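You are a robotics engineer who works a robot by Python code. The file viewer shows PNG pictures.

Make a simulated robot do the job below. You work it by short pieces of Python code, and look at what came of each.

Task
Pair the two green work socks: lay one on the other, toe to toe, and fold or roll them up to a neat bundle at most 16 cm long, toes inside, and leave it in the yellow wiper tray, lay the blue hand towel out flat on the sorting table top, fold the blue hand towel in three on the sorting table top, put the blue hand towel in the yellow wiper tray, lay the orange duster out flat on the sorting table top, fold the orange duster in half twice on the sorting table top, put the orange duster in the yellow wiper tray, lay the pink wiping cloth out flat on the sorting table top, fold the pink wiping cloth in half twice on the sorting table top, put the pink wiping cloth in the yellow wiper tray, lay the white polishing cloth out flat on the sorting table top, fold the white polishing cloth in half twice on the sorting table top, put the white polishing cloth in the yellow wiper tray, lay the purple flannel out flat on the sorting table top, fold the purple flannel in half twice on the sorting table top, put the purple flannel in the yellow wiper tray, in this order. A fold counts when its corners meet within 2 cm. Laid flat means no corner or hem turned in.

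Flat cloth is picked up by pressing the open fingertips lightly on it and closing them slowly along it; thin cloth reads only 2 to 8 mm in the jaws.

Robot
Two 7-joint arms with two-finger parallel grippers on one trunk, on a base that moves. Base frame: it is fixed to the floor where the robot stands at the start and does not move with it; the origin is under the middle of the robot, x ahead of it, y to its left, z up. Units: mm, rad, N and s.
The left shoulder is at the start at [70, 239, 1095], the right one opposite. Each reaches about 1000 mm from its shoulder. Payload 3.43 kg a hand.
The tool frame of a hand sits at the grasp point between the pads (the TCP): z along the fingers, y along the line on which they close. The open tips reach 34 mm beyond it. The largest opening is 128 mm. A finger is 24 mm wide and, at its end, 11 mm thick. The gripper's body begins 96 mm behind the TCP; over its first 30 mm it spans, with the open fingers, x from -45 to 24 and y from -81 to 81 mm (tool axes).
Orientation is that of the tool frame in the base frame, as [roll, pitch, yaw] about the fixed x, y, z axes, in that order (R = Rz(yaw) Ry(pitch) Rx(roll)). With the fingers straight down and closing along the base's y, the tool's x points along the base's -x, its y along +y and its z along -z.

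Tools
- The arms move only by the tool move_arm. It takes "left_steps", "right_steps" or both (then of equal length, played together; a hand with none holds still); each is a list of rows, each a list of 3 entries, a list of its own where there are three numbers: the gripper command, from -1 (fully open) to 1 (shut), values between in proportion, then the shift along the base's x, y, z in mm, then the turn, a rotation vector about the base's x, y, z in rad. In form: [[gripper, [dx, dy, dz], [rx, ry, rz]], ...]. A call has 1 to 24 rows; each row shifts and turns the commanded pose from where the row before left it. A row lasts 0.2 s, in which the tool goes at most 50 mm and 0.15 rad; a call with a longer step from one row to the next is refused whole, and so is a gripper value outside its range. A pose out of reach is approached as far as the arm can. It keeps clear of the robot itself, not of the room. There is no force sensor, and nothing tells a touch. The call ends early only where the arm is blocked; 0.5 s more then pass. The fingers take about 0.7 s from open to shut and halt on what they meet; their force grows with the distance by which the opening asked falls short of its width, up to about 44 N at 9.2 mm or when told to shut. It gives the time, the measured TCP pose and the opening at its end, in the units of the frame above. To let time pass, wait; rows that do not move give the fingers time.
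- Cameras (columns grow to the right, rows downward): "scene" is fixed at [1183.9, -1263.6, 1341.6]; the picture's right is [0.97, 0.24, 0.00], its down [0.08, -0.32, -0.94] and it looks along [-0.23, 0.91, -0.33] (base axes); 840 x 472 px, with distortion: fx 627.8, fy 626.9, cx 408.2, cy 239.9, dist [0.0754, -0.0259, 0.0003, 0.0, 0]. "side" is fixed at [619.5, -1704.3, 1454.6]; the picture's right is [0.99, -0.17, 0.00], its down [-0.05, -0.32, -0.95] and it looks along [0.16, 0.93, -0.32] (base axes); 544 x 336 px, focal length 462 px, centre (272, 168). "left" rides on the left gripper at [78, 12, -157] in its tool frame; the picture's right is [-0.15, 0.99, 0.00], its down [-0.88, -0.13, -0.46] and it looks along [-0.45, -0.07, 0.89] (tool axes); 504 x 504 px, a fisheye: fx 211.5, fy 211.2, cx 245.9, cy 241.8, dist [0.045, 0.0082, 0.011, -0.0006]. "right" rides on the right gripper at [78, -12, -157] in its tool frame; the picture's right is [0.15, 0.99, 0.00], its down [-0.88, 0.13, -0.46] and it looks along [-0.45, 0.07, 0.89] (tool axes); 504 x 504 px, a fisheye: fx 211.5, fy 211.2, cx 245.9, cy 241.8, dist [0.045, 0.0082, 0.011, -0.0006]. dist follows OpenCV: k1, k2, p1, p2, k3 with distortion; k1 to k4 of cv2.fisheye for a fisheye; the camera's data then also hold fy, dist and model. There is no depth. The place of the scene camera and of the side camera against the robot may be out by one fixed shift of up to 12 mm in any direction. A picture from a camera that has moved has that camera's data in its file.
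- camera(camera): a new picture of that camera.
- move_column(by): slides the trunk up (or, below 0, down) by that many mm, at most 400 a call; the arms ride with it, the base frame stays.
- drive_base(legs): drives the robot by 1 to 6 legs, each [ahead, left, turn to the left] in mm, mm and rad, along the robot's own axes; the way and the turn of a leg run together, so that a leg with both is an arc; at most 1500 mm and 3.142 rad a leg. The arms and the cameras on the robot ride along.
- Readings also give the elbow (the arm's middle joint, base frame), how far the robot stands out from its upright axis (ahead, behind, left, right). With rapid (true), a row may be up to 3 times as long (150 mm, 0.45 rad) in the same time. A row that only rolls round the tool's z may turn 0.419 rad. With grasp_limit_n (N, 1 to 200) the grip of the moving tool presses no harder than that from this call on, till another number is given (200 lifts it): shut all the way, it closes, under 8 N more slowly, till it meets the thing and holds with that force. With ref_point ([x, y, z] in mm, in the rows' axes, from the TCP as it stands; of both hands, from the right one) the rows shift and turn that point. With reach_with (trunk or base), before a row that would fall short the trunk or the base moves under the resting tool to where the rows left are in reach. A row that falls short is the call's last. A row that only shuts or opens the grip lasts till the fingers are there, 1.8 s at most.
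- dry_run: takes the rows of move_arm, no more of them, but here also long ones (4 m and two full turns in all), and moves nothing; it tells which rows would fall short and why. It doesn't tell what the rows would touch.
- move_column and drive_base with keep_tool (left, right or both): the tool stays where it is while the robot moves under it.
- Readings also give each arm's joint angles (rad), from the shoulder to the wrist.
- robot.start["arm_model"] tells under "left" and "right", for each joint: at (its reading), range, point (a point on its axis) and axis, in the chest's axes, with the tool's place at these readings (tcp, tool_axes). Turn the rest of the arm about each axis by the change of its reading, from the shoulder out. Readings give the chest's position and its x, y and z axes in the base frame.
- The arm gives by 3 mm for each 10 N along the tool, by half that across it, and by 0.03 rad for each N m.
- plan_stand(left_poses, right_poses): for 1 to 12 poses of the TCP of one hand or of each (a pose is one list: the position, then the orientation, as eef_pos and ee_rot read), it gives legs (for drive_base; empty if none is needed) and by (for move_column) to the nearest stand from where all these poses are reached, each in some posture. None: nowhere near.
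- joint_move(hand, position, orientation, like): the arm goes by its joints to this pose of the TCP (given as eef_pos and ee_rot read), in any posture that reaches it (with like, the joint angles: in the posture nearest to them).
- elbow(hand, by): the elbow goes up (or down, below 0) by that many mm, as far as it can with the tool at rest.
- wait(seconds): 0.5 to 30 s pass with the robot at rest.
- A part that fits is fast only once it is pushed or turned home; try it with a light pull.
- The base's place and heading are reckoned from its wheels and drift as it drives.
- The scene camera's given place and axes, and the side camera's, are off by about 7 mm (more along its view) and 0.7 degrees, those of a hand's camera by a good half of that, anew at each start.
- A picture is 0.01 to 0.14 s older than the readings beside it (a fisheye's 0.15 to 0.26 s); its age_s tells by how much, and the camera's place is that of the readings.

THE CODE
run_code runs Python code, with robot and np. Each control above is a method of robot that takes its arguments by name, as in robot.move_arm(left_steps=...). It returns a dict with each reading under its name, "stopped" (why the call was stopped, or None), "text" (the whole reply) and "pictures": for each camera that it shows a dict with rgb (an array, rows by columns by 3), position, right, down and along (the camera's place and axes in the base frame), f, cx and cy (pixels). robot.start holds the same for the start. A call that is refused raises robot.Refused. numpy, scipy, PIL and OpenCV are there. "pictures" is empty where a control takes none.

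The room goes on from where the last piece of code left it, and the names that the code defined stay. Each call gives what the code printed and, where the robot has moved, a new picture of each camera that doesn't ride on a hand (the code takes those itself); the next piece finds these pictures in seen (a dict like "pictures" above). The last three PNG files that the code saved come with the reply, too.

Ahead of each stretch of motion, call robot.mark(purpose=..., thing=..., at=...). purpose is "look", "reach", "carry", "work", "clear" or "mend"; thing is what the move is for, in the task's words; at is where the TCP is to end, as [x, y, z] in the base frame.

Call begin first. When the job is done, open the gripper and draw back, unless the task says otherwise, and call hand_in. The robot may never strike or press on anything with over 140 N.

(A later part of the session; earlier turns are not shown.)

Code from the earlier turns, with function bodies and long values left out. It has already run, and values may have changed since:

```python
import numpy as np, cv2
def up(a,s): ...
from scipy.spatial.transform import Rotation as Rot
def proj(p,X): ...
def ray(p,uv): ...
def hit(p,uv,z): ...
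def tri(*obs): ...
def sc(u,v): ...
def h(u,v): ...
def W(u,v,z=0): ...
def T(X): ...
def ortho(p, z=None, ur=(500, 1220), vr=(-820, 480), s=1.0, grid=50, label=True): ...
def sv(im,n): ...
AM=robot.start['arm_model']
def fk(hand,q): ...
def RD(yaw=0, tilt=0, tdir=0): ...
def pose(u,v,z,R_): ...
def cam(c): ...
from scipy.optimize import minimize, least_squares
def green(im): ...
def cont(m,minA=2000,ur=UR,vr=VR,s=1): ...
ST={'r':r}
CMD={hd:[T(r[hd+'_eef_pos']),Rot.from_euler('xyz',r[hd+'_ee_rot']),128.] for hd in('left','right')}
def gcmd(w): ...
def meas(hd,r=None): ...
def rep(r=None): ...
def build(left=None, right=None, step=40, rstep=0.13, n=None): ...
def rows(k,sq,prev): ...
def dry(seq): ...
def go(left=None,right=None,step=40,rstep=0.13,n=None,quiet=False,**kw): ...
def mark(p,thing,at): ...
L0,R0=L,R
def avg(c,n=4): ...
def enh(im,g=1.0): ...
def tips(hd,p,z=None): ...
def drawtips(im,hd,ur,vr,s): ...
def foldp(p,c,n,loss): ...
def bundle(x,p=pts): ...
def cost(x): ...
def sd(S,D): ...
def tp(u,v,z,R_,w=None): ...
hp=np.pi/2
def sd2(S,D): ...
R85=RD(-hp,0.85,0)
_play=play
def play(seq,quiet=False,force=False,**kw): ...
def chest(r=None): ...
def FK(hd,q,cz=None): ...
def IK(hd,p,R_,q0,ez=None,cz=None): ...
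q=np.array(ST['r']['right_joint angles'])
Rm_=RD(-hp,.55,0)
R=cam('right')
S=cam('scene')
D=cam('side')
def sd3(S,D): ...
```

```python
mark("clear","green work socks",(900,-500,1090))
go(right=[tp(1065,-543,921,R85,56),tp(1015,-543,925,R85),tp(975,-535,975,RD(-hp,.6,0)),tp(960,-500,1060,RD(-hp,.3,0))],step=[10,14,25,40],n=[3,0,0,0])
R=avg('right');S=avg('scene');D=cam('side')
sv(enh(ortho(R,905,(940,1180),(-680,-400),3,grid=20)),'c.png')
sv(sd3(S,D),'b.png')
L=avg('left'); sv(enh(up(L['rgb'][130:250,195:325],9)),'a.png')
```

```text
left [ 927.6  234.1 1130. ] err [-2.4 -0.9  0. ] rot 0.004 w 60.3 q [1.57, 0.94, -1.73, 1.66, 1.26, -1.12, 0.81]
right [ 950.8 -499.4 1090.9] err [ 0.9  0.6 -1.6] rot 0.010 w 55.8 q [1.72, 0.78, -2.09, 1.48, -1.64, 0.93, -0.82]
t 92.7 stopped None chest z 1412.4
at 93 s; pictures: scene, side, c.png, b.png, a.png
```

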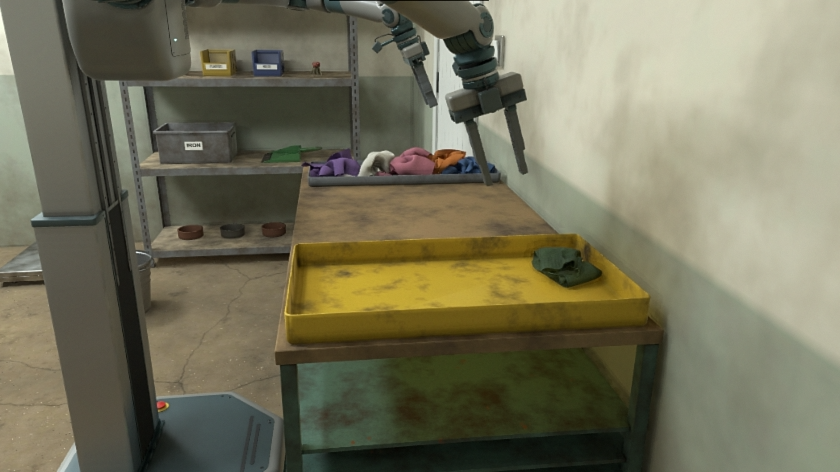

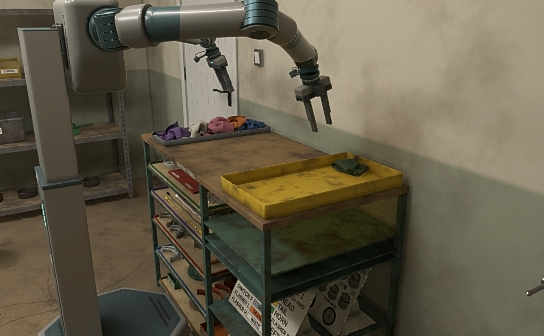

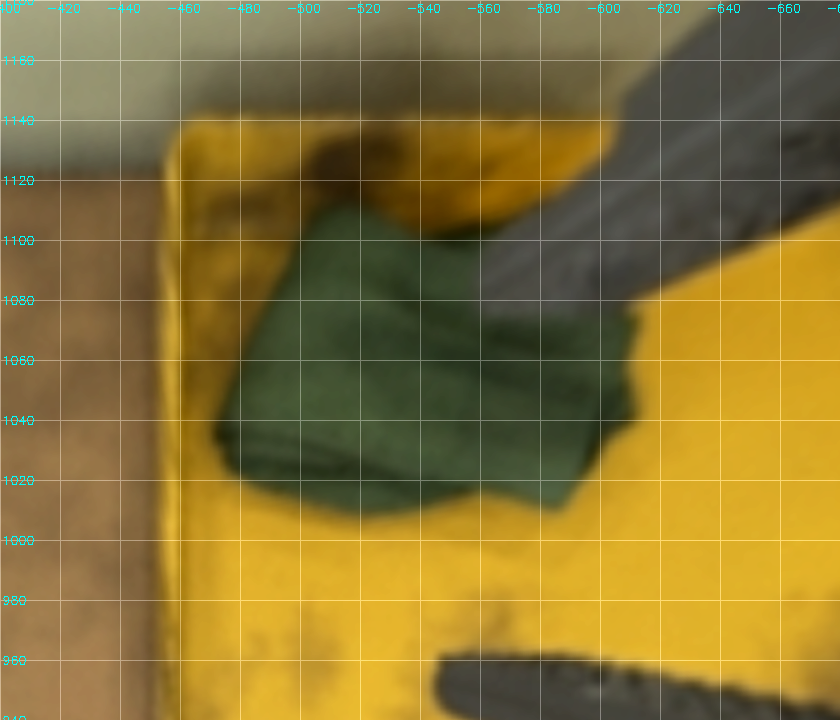

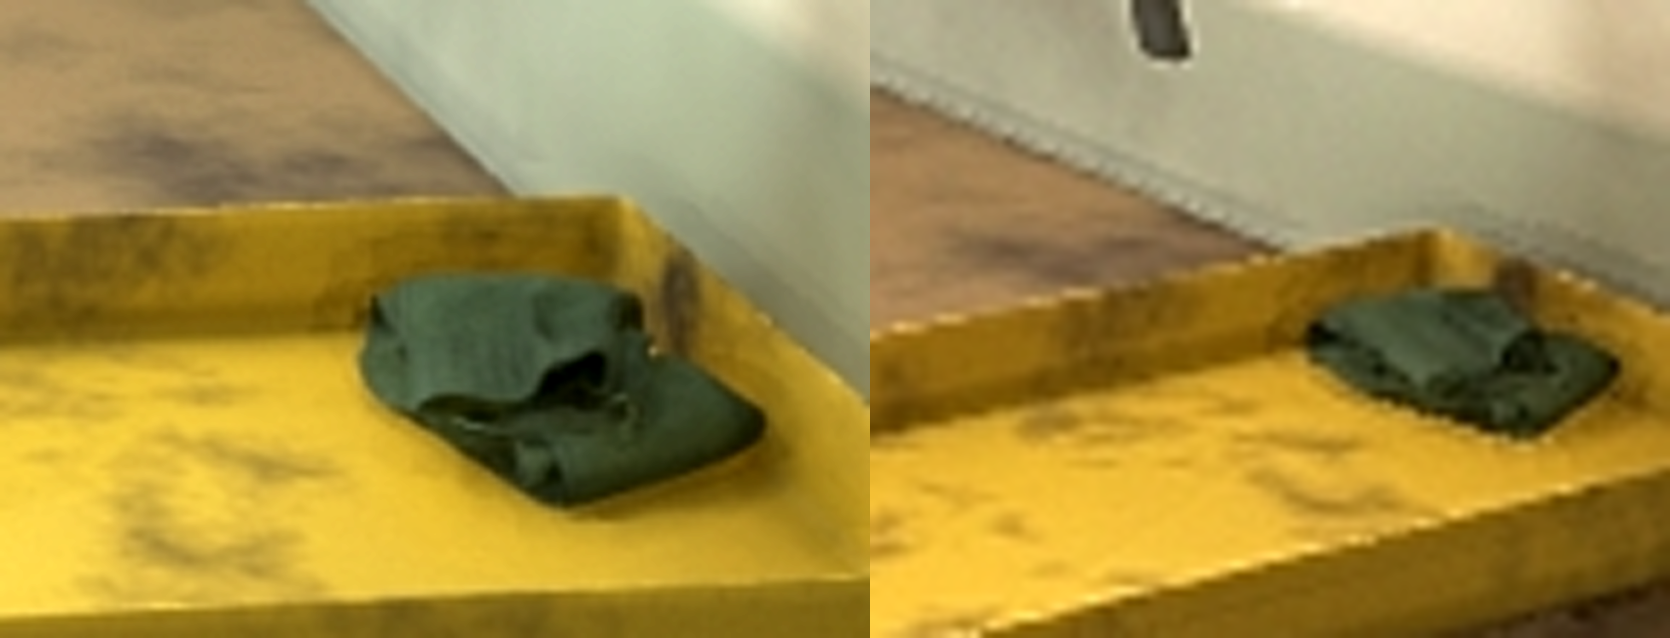

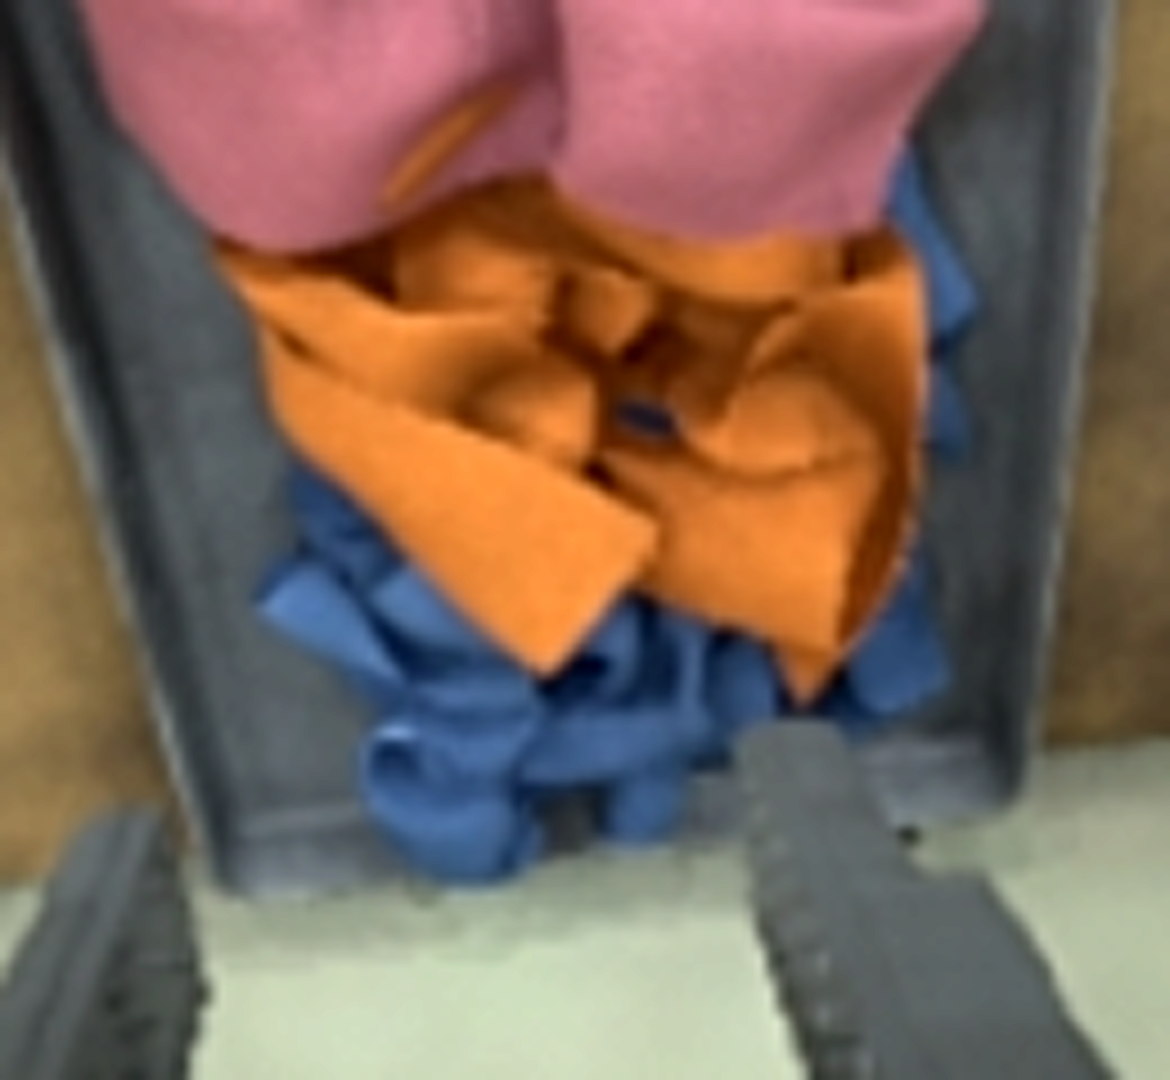

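```python
def px(x,y,x0,y0,s): return (x0+(x+.5)/s-.5,y0+(y+.5)/s-.5)
for nm,xy in dict(tip=(262,602),loop=(400,770),far=(470,870),c2=(940,685),c3=(970,305),or1=(545,675),or2=(655,525),or3=(805,700)).items():
    print(nm,[T(hit(L,px(*xy,195,130,9),z)).round() for z in(900,930,960)])
sv(enh(up(S['rgb'][135:195,400:510],12)),'a.png')
sv(enh(ortho(L0,920,(900,1200),(150,420),3,grid=20)),'b.png')
sv(enh(ortho(R0,920,(900,1200),(150,420),3,grid=20)),'c.png')
```

```text
tip [array([1052.,  184.,  900.]), array([1030.,  190.,  930.]), array([1008.,  195.,  960.])]
loop [array([1109.,  207.,  900.]), array([1082.,  210.,  930.]), array([1055.,  214.,  960.])]
far [array([1147.,  219.,  900.]), array([1117.,  222.,  930.]), array([1086.,  224.,  960.])]
c2 [array([1104.,  341.,  900.]), array([1077.,  332.,  930.]), array([1051.,  324.,  960.])]
c3 [array([999., 344., 900.]), array([981., 335., 930.]), array([964., 327., 960.])]
or1 [array([1085.,  245.,  900.]), array([1060.,  245.,  930.]), array([1035.,  245.,  960.])]
or2 [array([1046.,  274.,  900.]), array([1024.,  271.,  930.]), array([1003.,  269.,  960.])]
or3 [array([1104.,  307.,  900.]), array([1077.,  302.,  930.]), array([1050.,  296.,  960.])]
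at 93 s; pictures: a.png, b.png, c.png
```

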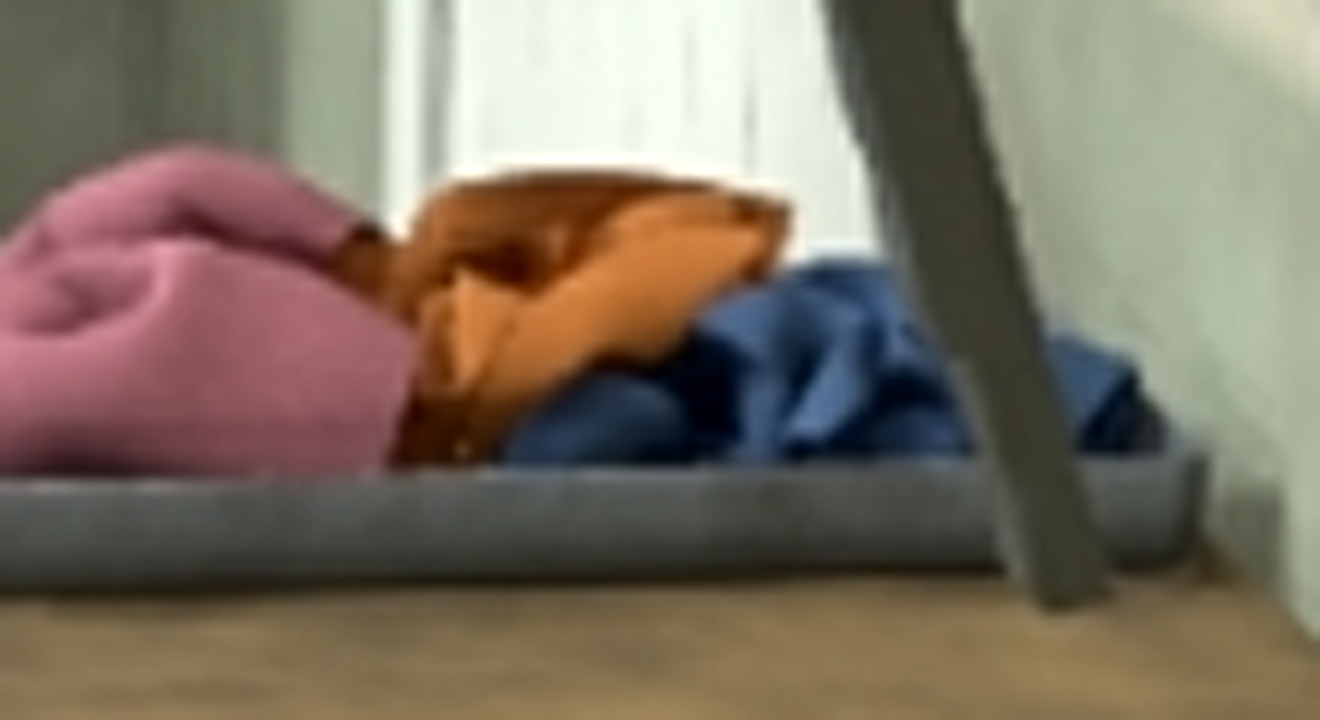

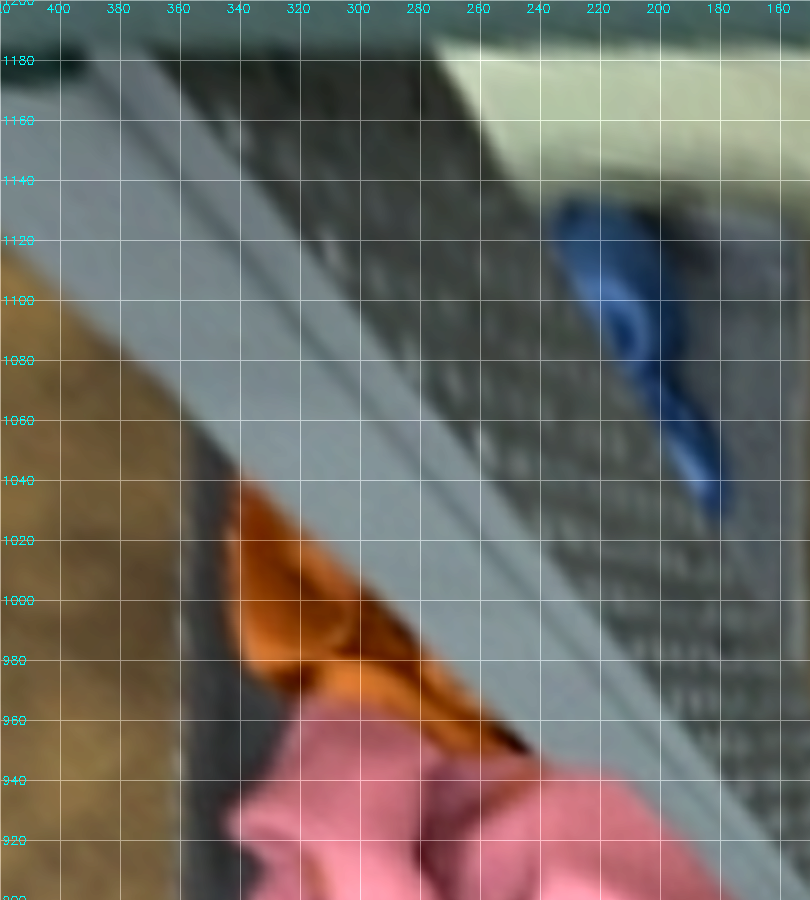

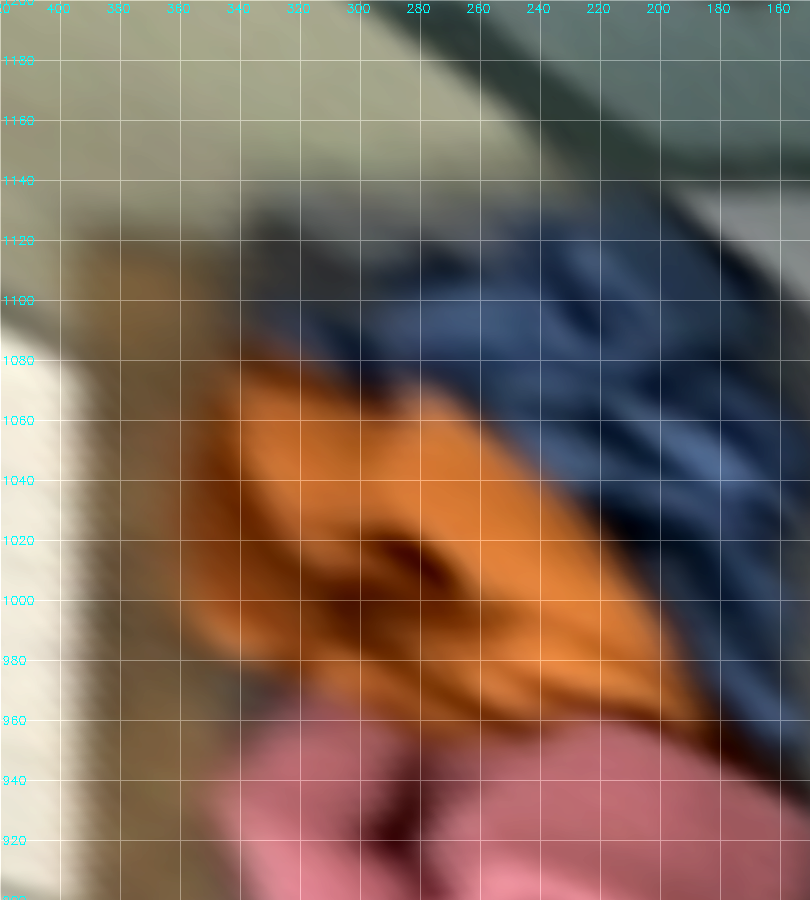

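```python
mark("reach","blue hand towel",(1040,200,945))
go([tp(1040,215,1005,RD(0,.35),50)],[((800,-330,1180),RD(-2.4),50)],step=35)
L1=L; L=avg('left');S=avg('scene');R=avg('right')
sv(enh(up(L['rgb'][120:300,170:350],6.5)),'a.png')
sv(enh(up(S['rgb'][135:195,400:510],12)),'b.png')
```

```text
left [1024.3  215.3 1036.6] err [-4.   0.3 -0.3] rot 0.006 w 50.3 q [1.41, 0.65, -1.7, 1.12, 1.36, -1.0, 0.55]
right [ 800.3 -329.1 1180.6] err [0.3 0.9 0.6] rot 0.008 w 50.0 q [1.91, 0.63, -2.05, 1.87, -1.39, 1.24, 0.4]
t 95.5 stopped None chest z 1415.0
at 96 s; pictures: scene, side, a.png, b.png
```

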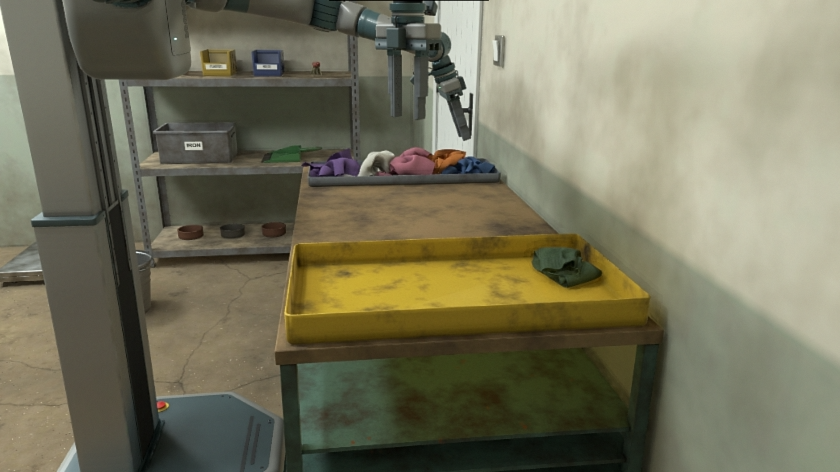

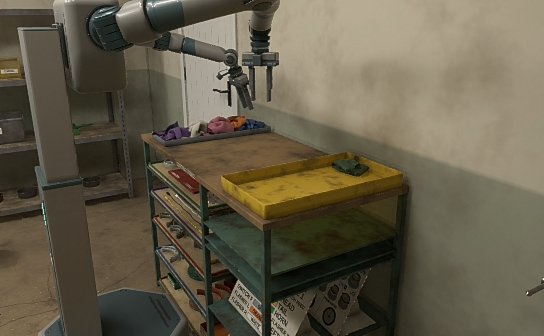

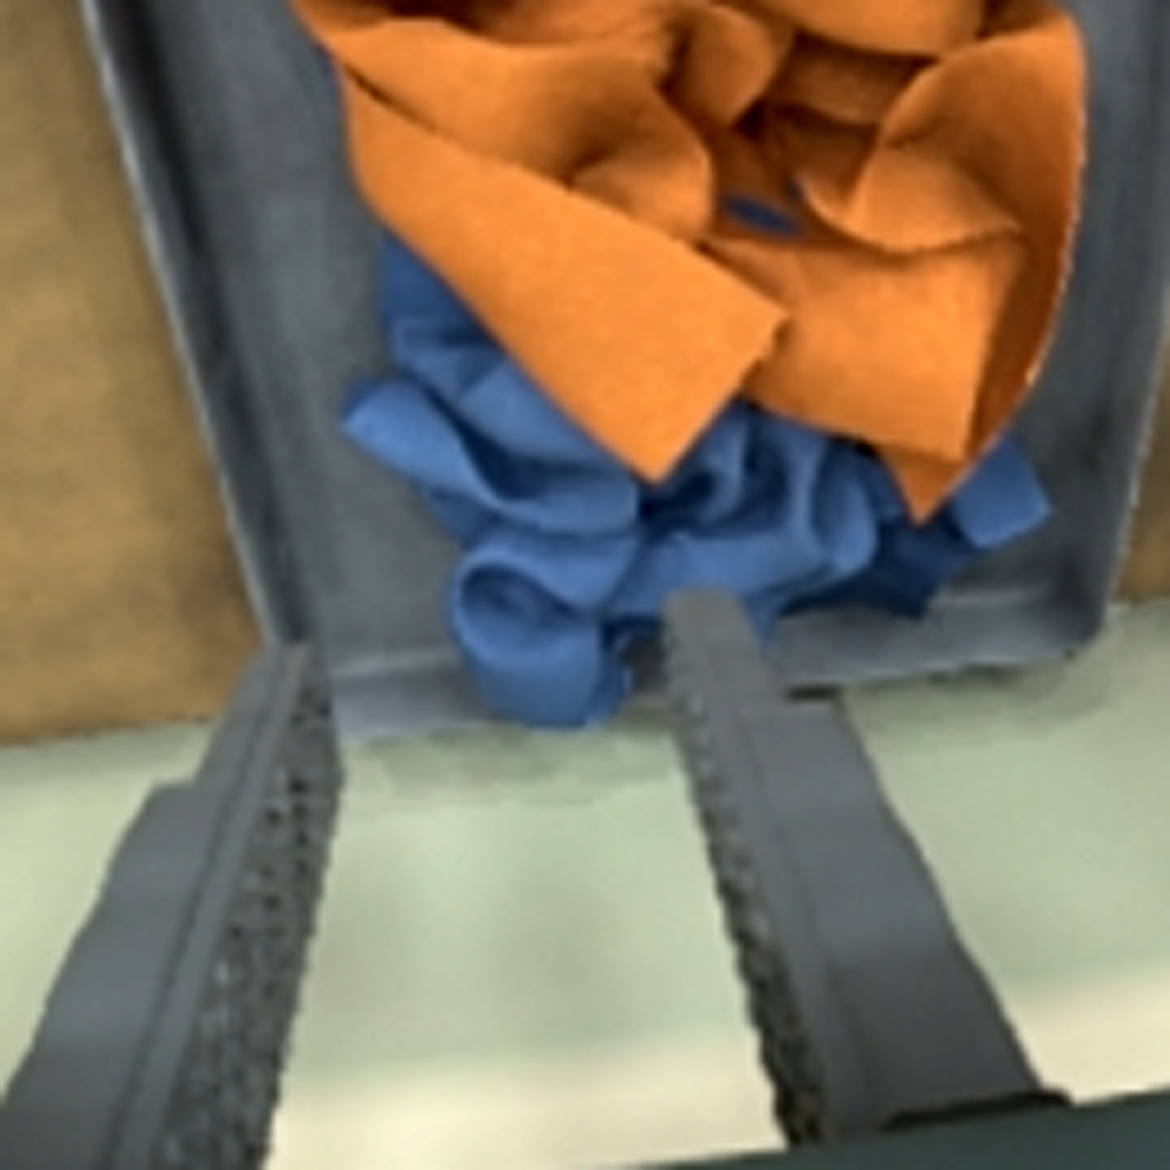

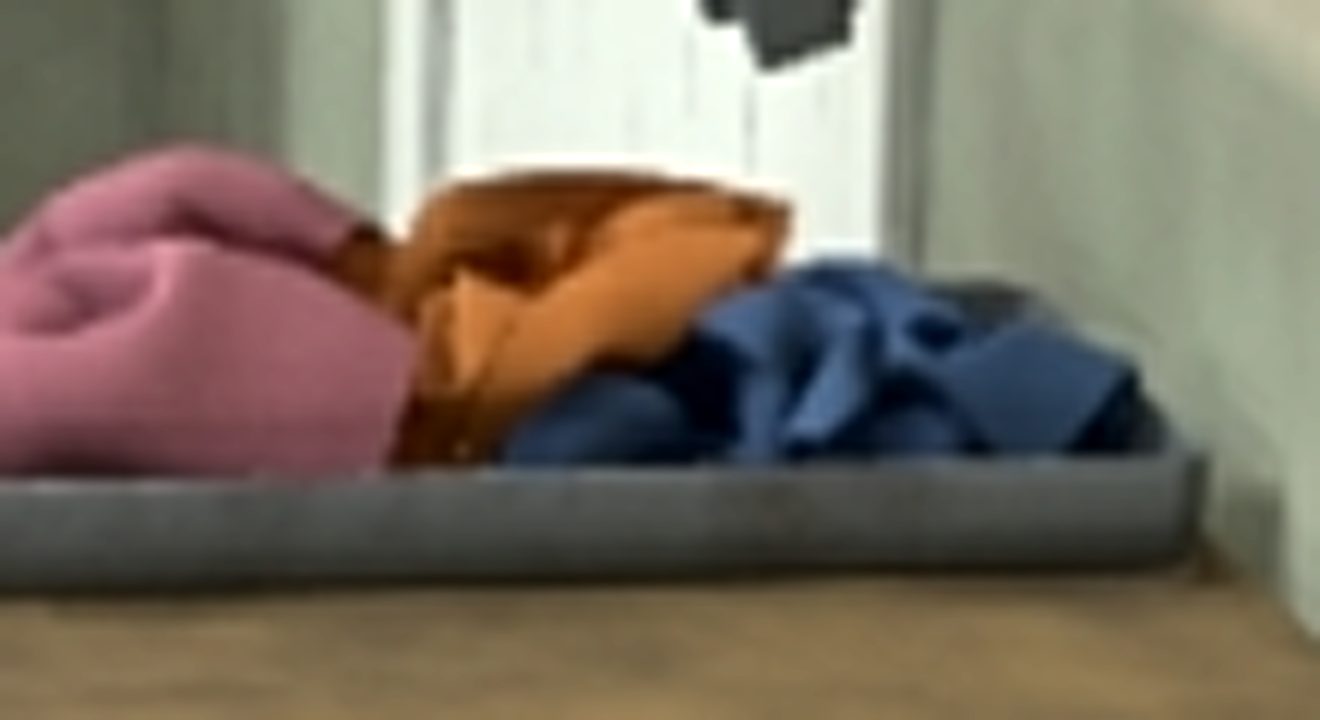

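```python
def t3(*obs):
    X,e=tri(*obs); return T(X).round(1),e
print('tip',t3((L1,px(260,603,195,130,9)),(L,px(343,428,170,120,6.5)),(S,px(795,440,400,135,12))))
print('tip',t3((L1,px(260,603,195,130,9)),(L,px(343,428,170,120,6.5))))
print('loop',t3((L1,px(385,735,195,130,9)),(L,px(485,560,170,120,6.5))))
print('loop2',t3((L1,px(530,715,195,130,9)),(L,px(635,535,170,120,6.5))))
print('far',t3((L1,px(470,878,195,130,9)),(L,px(560,725,170,120,6.5))))
print('or1',t3((L1,px(545,677,195,130,9)),(L,px(655,483,170,120,6.5))))
print('or2',t3((L1,px(657,525,195,130,9)),(L,px(787,315,170,120,6.5))))
print('c2',t3((L1,px(946,685,195,130,9)),(L,px(1052,512,170,120,6.5))))
print('traycorner',t3((L1,px(225,885,195,130,9)),(L,px(335,740,170,120,6.5)),(S,px(1200,455,400,135,12))))
sv(enh(ortho(L,925,(960,1160),(140,370),5,grid=20)),'b.png')
```

```text
tip (array([1047.6,  186.2,  907.8]), [1.3, 1.6, 2.1])
tip (array([1044.1,  186.9,  911.1]), [1.0, 1.0])
loop (array([1048. ,  213.3,  957.4]), [1.7, 1.7])
loop2 (array([1045.8,  241.7,  959.6]), [0.7, 0.7])
far (array([1096.3,  223.3,  953.3]), [0.8, 0.8])
or1 (array([1030.5,  245.5,  966.4]), [0.5, 0.5])
or2 (array([1007.6,  270.5,  954.6]), [1.1, 1.1])
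c2 (array([1067.1,  330.4,  941.2]), [0.3, 0.3])
traycorner (array([1141.4,  160.5,  904.3]), [5.5, 4.5, 5.4])
at 96 s; pictures: b.png
```

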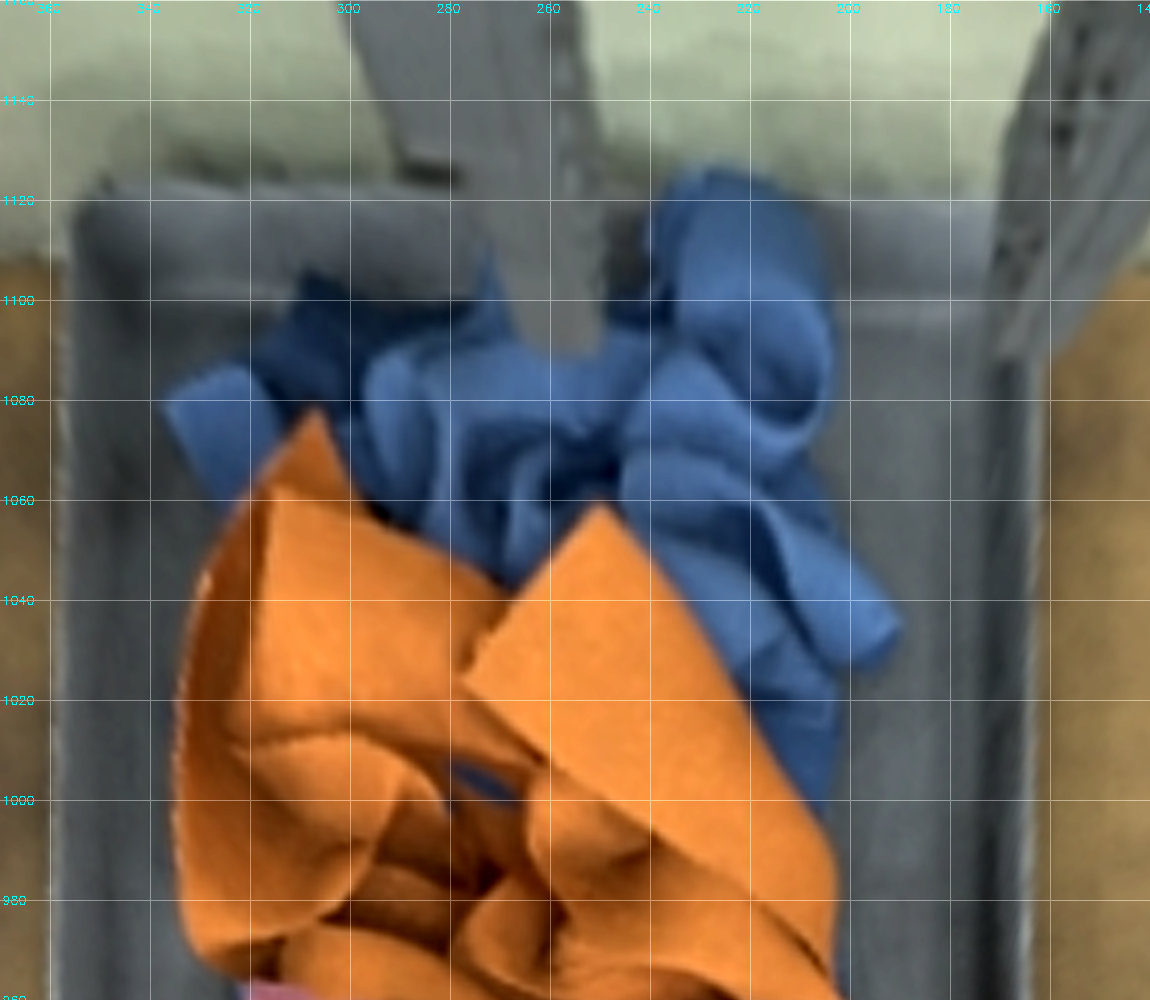

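```python
R35=RD(0,.38)
go([tp(1085,219,965,R35,48),tp(1098,219,918,R35)],step=[25,15],quiet=True)
L=cam('left'); a=enh(up(L['rgb'][140:300,170:350],4.3))
go([(None,None,0)],n=[4])
L=cam('left'); sv(np.hstack([a,enh(up(L['rgb'][140:300,170:350],4.3))]),'a.png')
assert meas('left')[2]>0.8
mark("carry","blue hand towel",(1040,215,1120))
go([tp(1095,219,980,RD(0,.45)),tp(1085,215,1090,RD(0,.65))],step=20)
L=cam('left');S=cam('scene');R=cam('right')
sv(up(L['rgb'],2),'b.png'); sv(enh(up(S['rgb'][60:200,380:540],7)),'c.png')
```

```text
left [1083.8  219.5  948.9] err [-1.6  0.5 -0.7] rot 0.006 w 3.5 q [1.24, 0.35, -1.56, 0.43, 1.5, -0.87, 0.1]
right [ 800.3 -329.5 1180.5] err [0.3 0.5 0.5] rot 0.009 w 50.0 q [1.91, 0.63, -2.05, 1.87, -1.39, 1.24, 0.4]
t 104.3 stopped None chest z 1415.0
left [1060.9  216.  1116.4] err [-3.5  1.  -0.7] rot 0.008 w 3.5 q [1.47, 0.73, -1.69, 1.3, 1.09, -0.85, 0.78]
right [ 800.1 -328.9 1180.7] err [0.1 1.1 0.7] rot 0.008 w 50.0 q [1.91, 0.63, -2.05, 1.87, -1.39, 1.24, 0.4]
t 106.7 stopped None chest z 1415.9
at 107 s; pictures: scene, side, a.png, b.png, c.png
```

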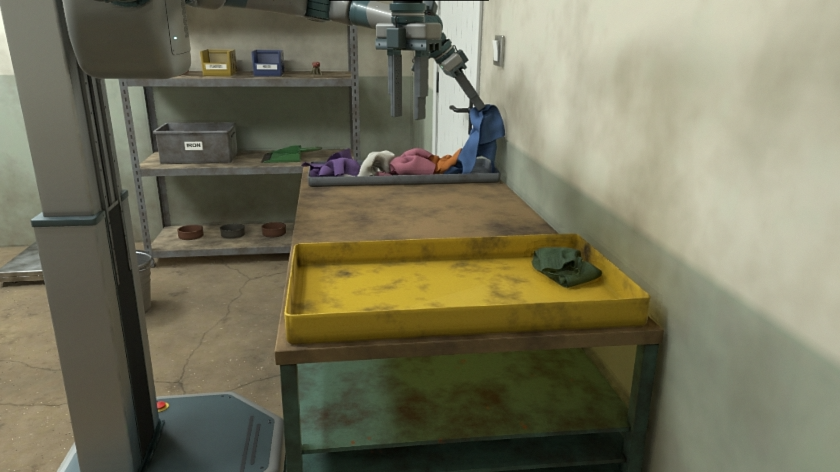

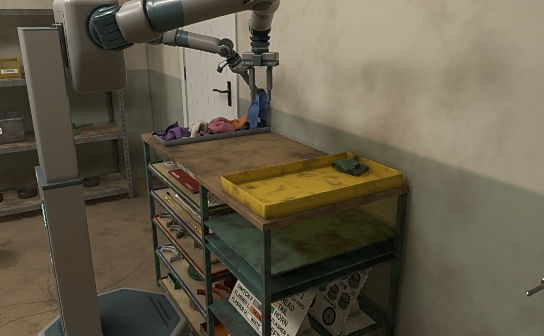

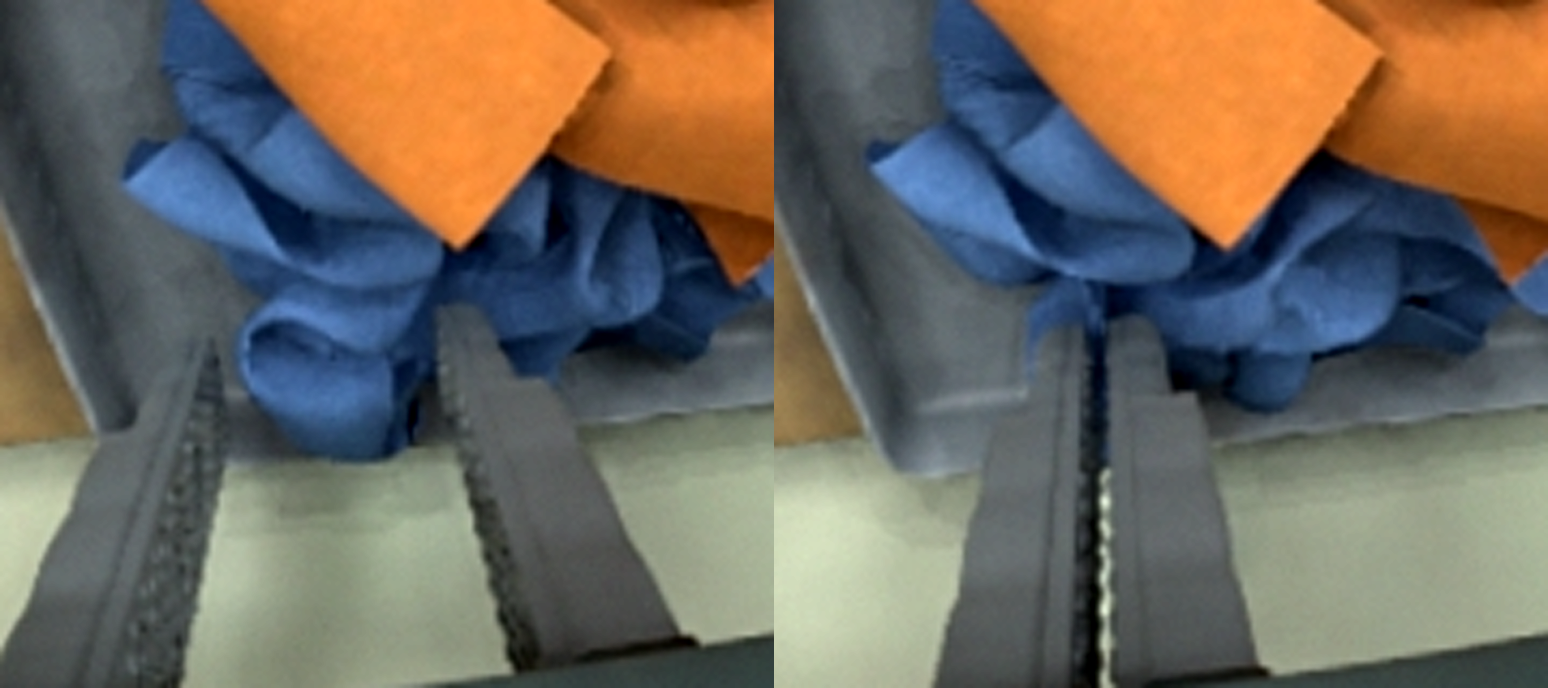

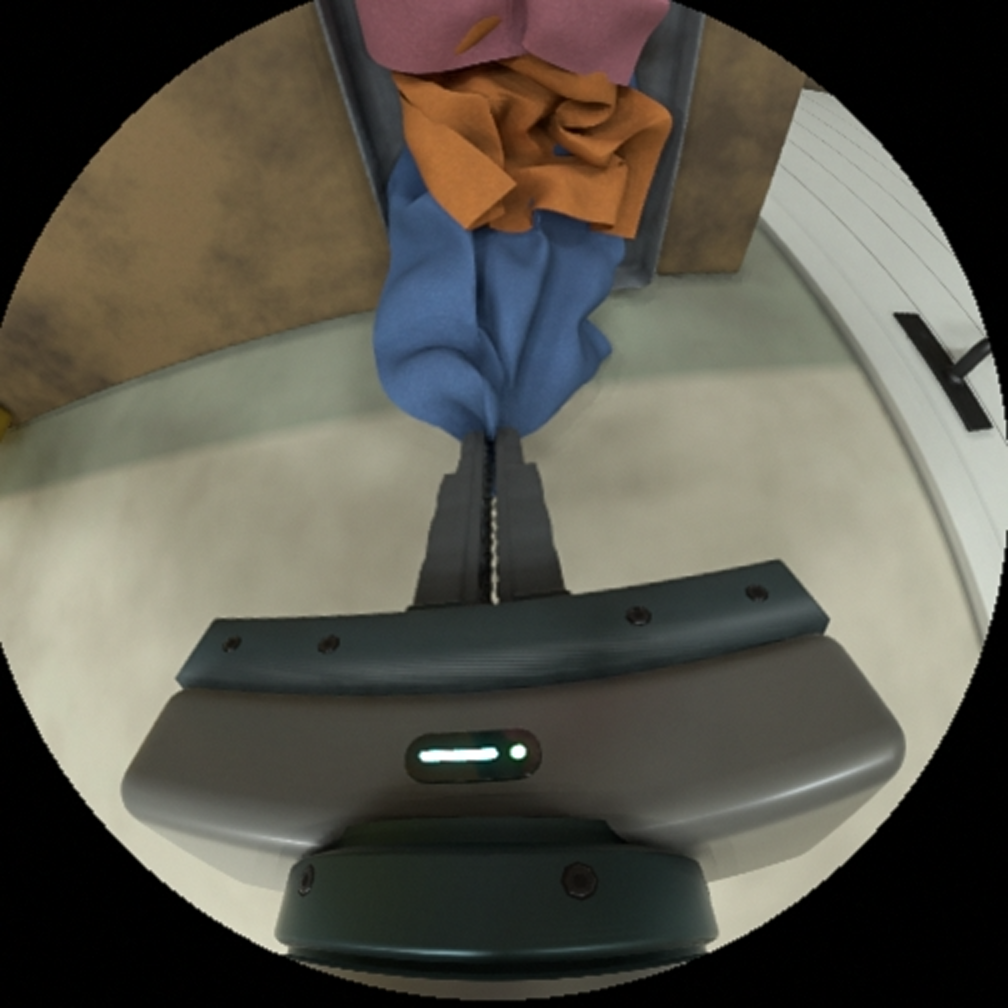

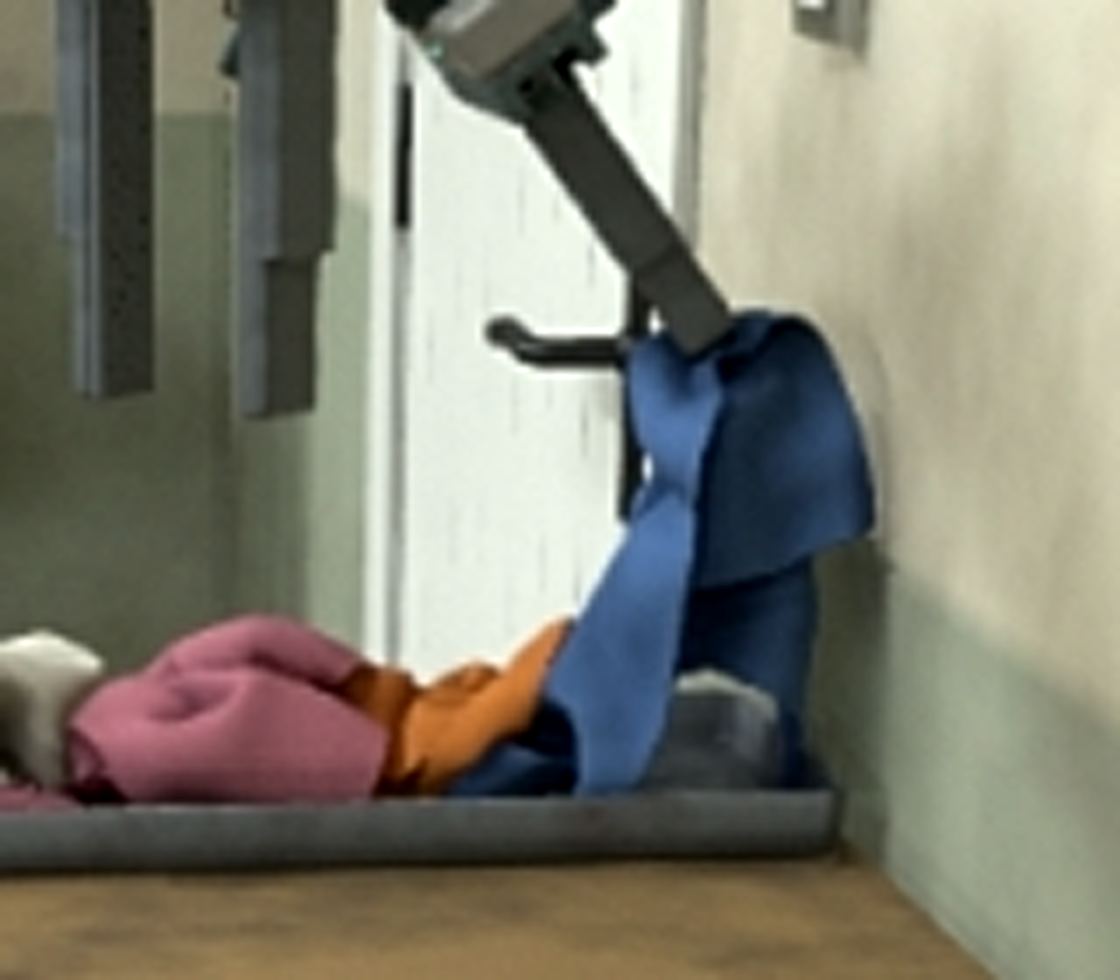

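```python
mark("carry","blue hand towel",(1040,230,1350))
go([tp(1080,225,1200,RD(0,.8)),tp(1070,230,1330,RD(0,1.0))],step=24)
L=cam('left');S=cam('scene');R=cam('right')
sv(up(L['rgb'],2),'b.png'); sv(enh(up(S['rgb'][0:200,380:540],5)),'c.png')
```

```text
left [1038.4  230.4 1347.5] err [-3.   0.4 -0.9] rot 0.002 w 3.5 q [1.71, 0.93, -1.61, 1.65, 0.89, -0.93, 0.96]
right [ 800.4 -328.7 1180.5] err [0.4 1.3 0.5] rot 0.008 w 50.0 q [1.91, 0.63, -2.05, 1.87, -1.39, 1.24, 0.4]
t 109.7 stopped None chest z 1415.9
at 110 s; pictures: scene, side, b.png, c.png
```

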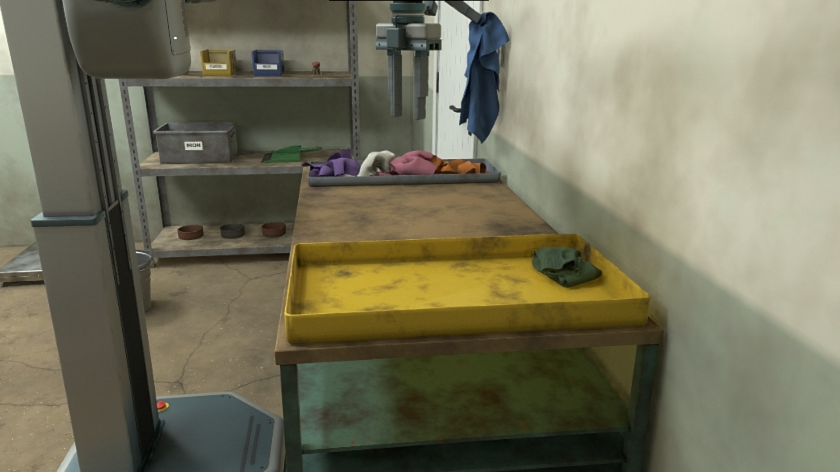

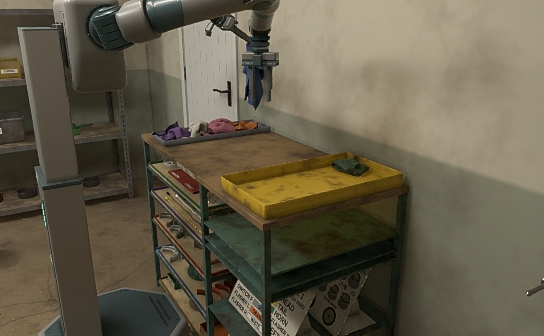

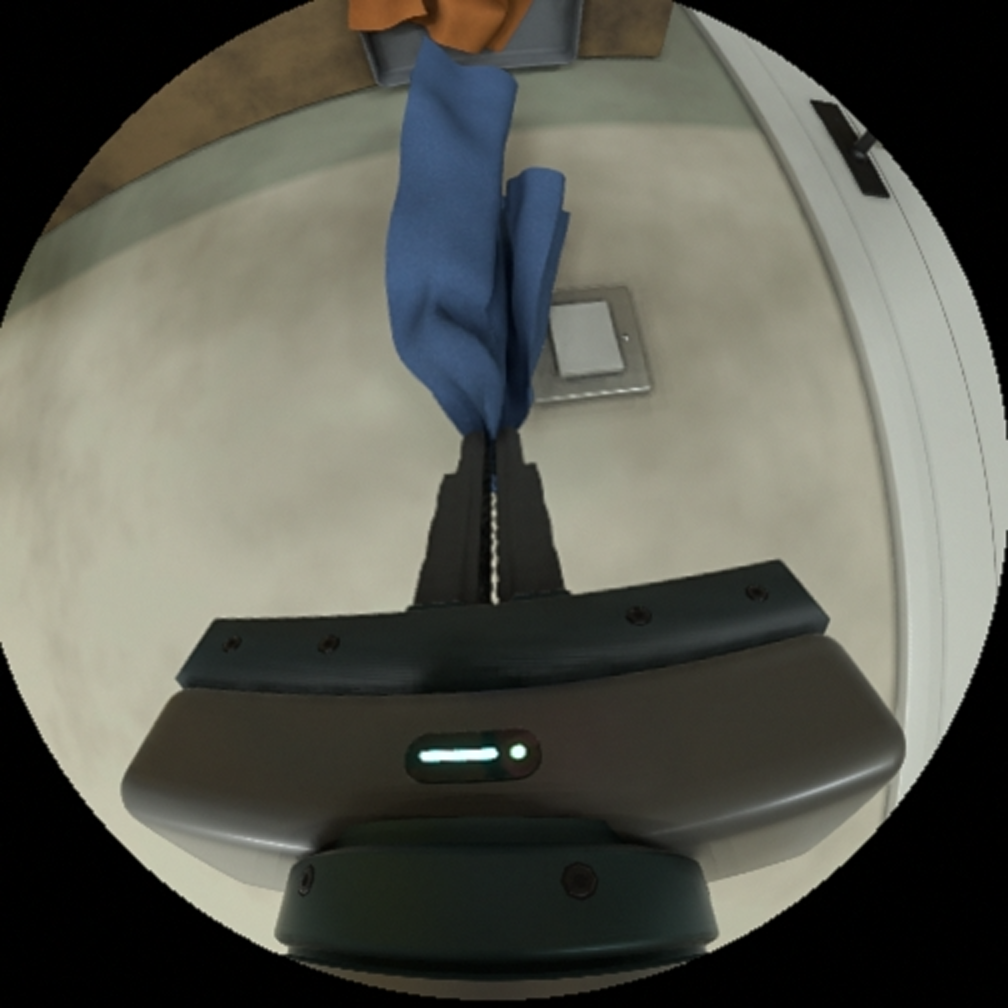

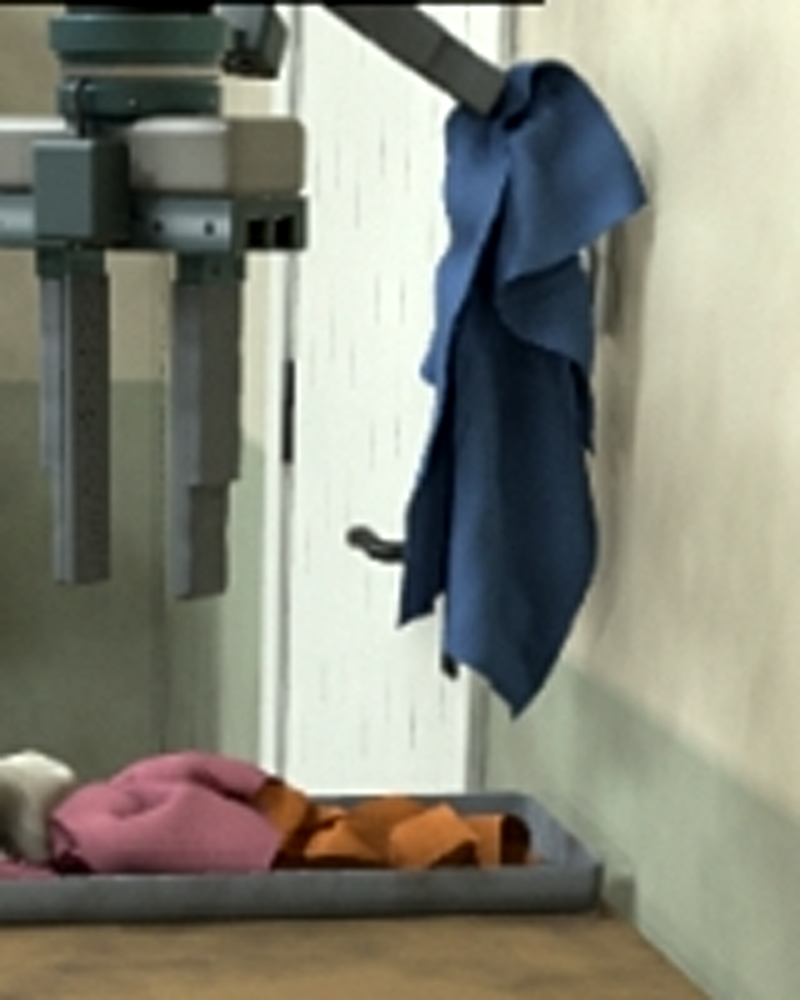

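```python
mark("carry","blue hand towel",(830,-20,1355))
go([tp(1000,150,1335,RD(0,.9)),tp(850,-20,1335,RD(0,.7))],[((830,-380,1150),RD(-2.0,.5,hp),60),tp(850,-270,1050,RD(-hp,1.1,hp),60)],step=28)
L=avg('left');S=avg('scene');R=avg('right');D=avg('side')
sv(up(R['rgb'][0:380,60:440],3),'a.png'); sv(np.hstack([enh(up(S['rgb'][0:200,340:500],5)),enh(cv2.resize(D['rgb'][10:150,190:300],(786,1000),interpolation=cv2.INTER_CUBIC))]),'b.png'); sv(up(L['rgb'][0:260,120:380],4),'c.png')
```

```text
left [ 824.7  -20.7 1361.4] err [-3.4 -0.7  0.4] rot 0.002 w 3.5 q [1.88, 0.6, -1.55, 2.16, 1.19, -1.58, 1.56]
right [ 850.  -300.  1063.8] err [-0.   0.3 -1.6] rot 0.005 w 60.2 q [1.1, 0.83, -1.45, 1.42, -0.68, 0.89, -1.56]
t 113.8 stopped None chest z 1413.6
at 115 s; pictures: scene, side, a.png, b.png, c.png
```

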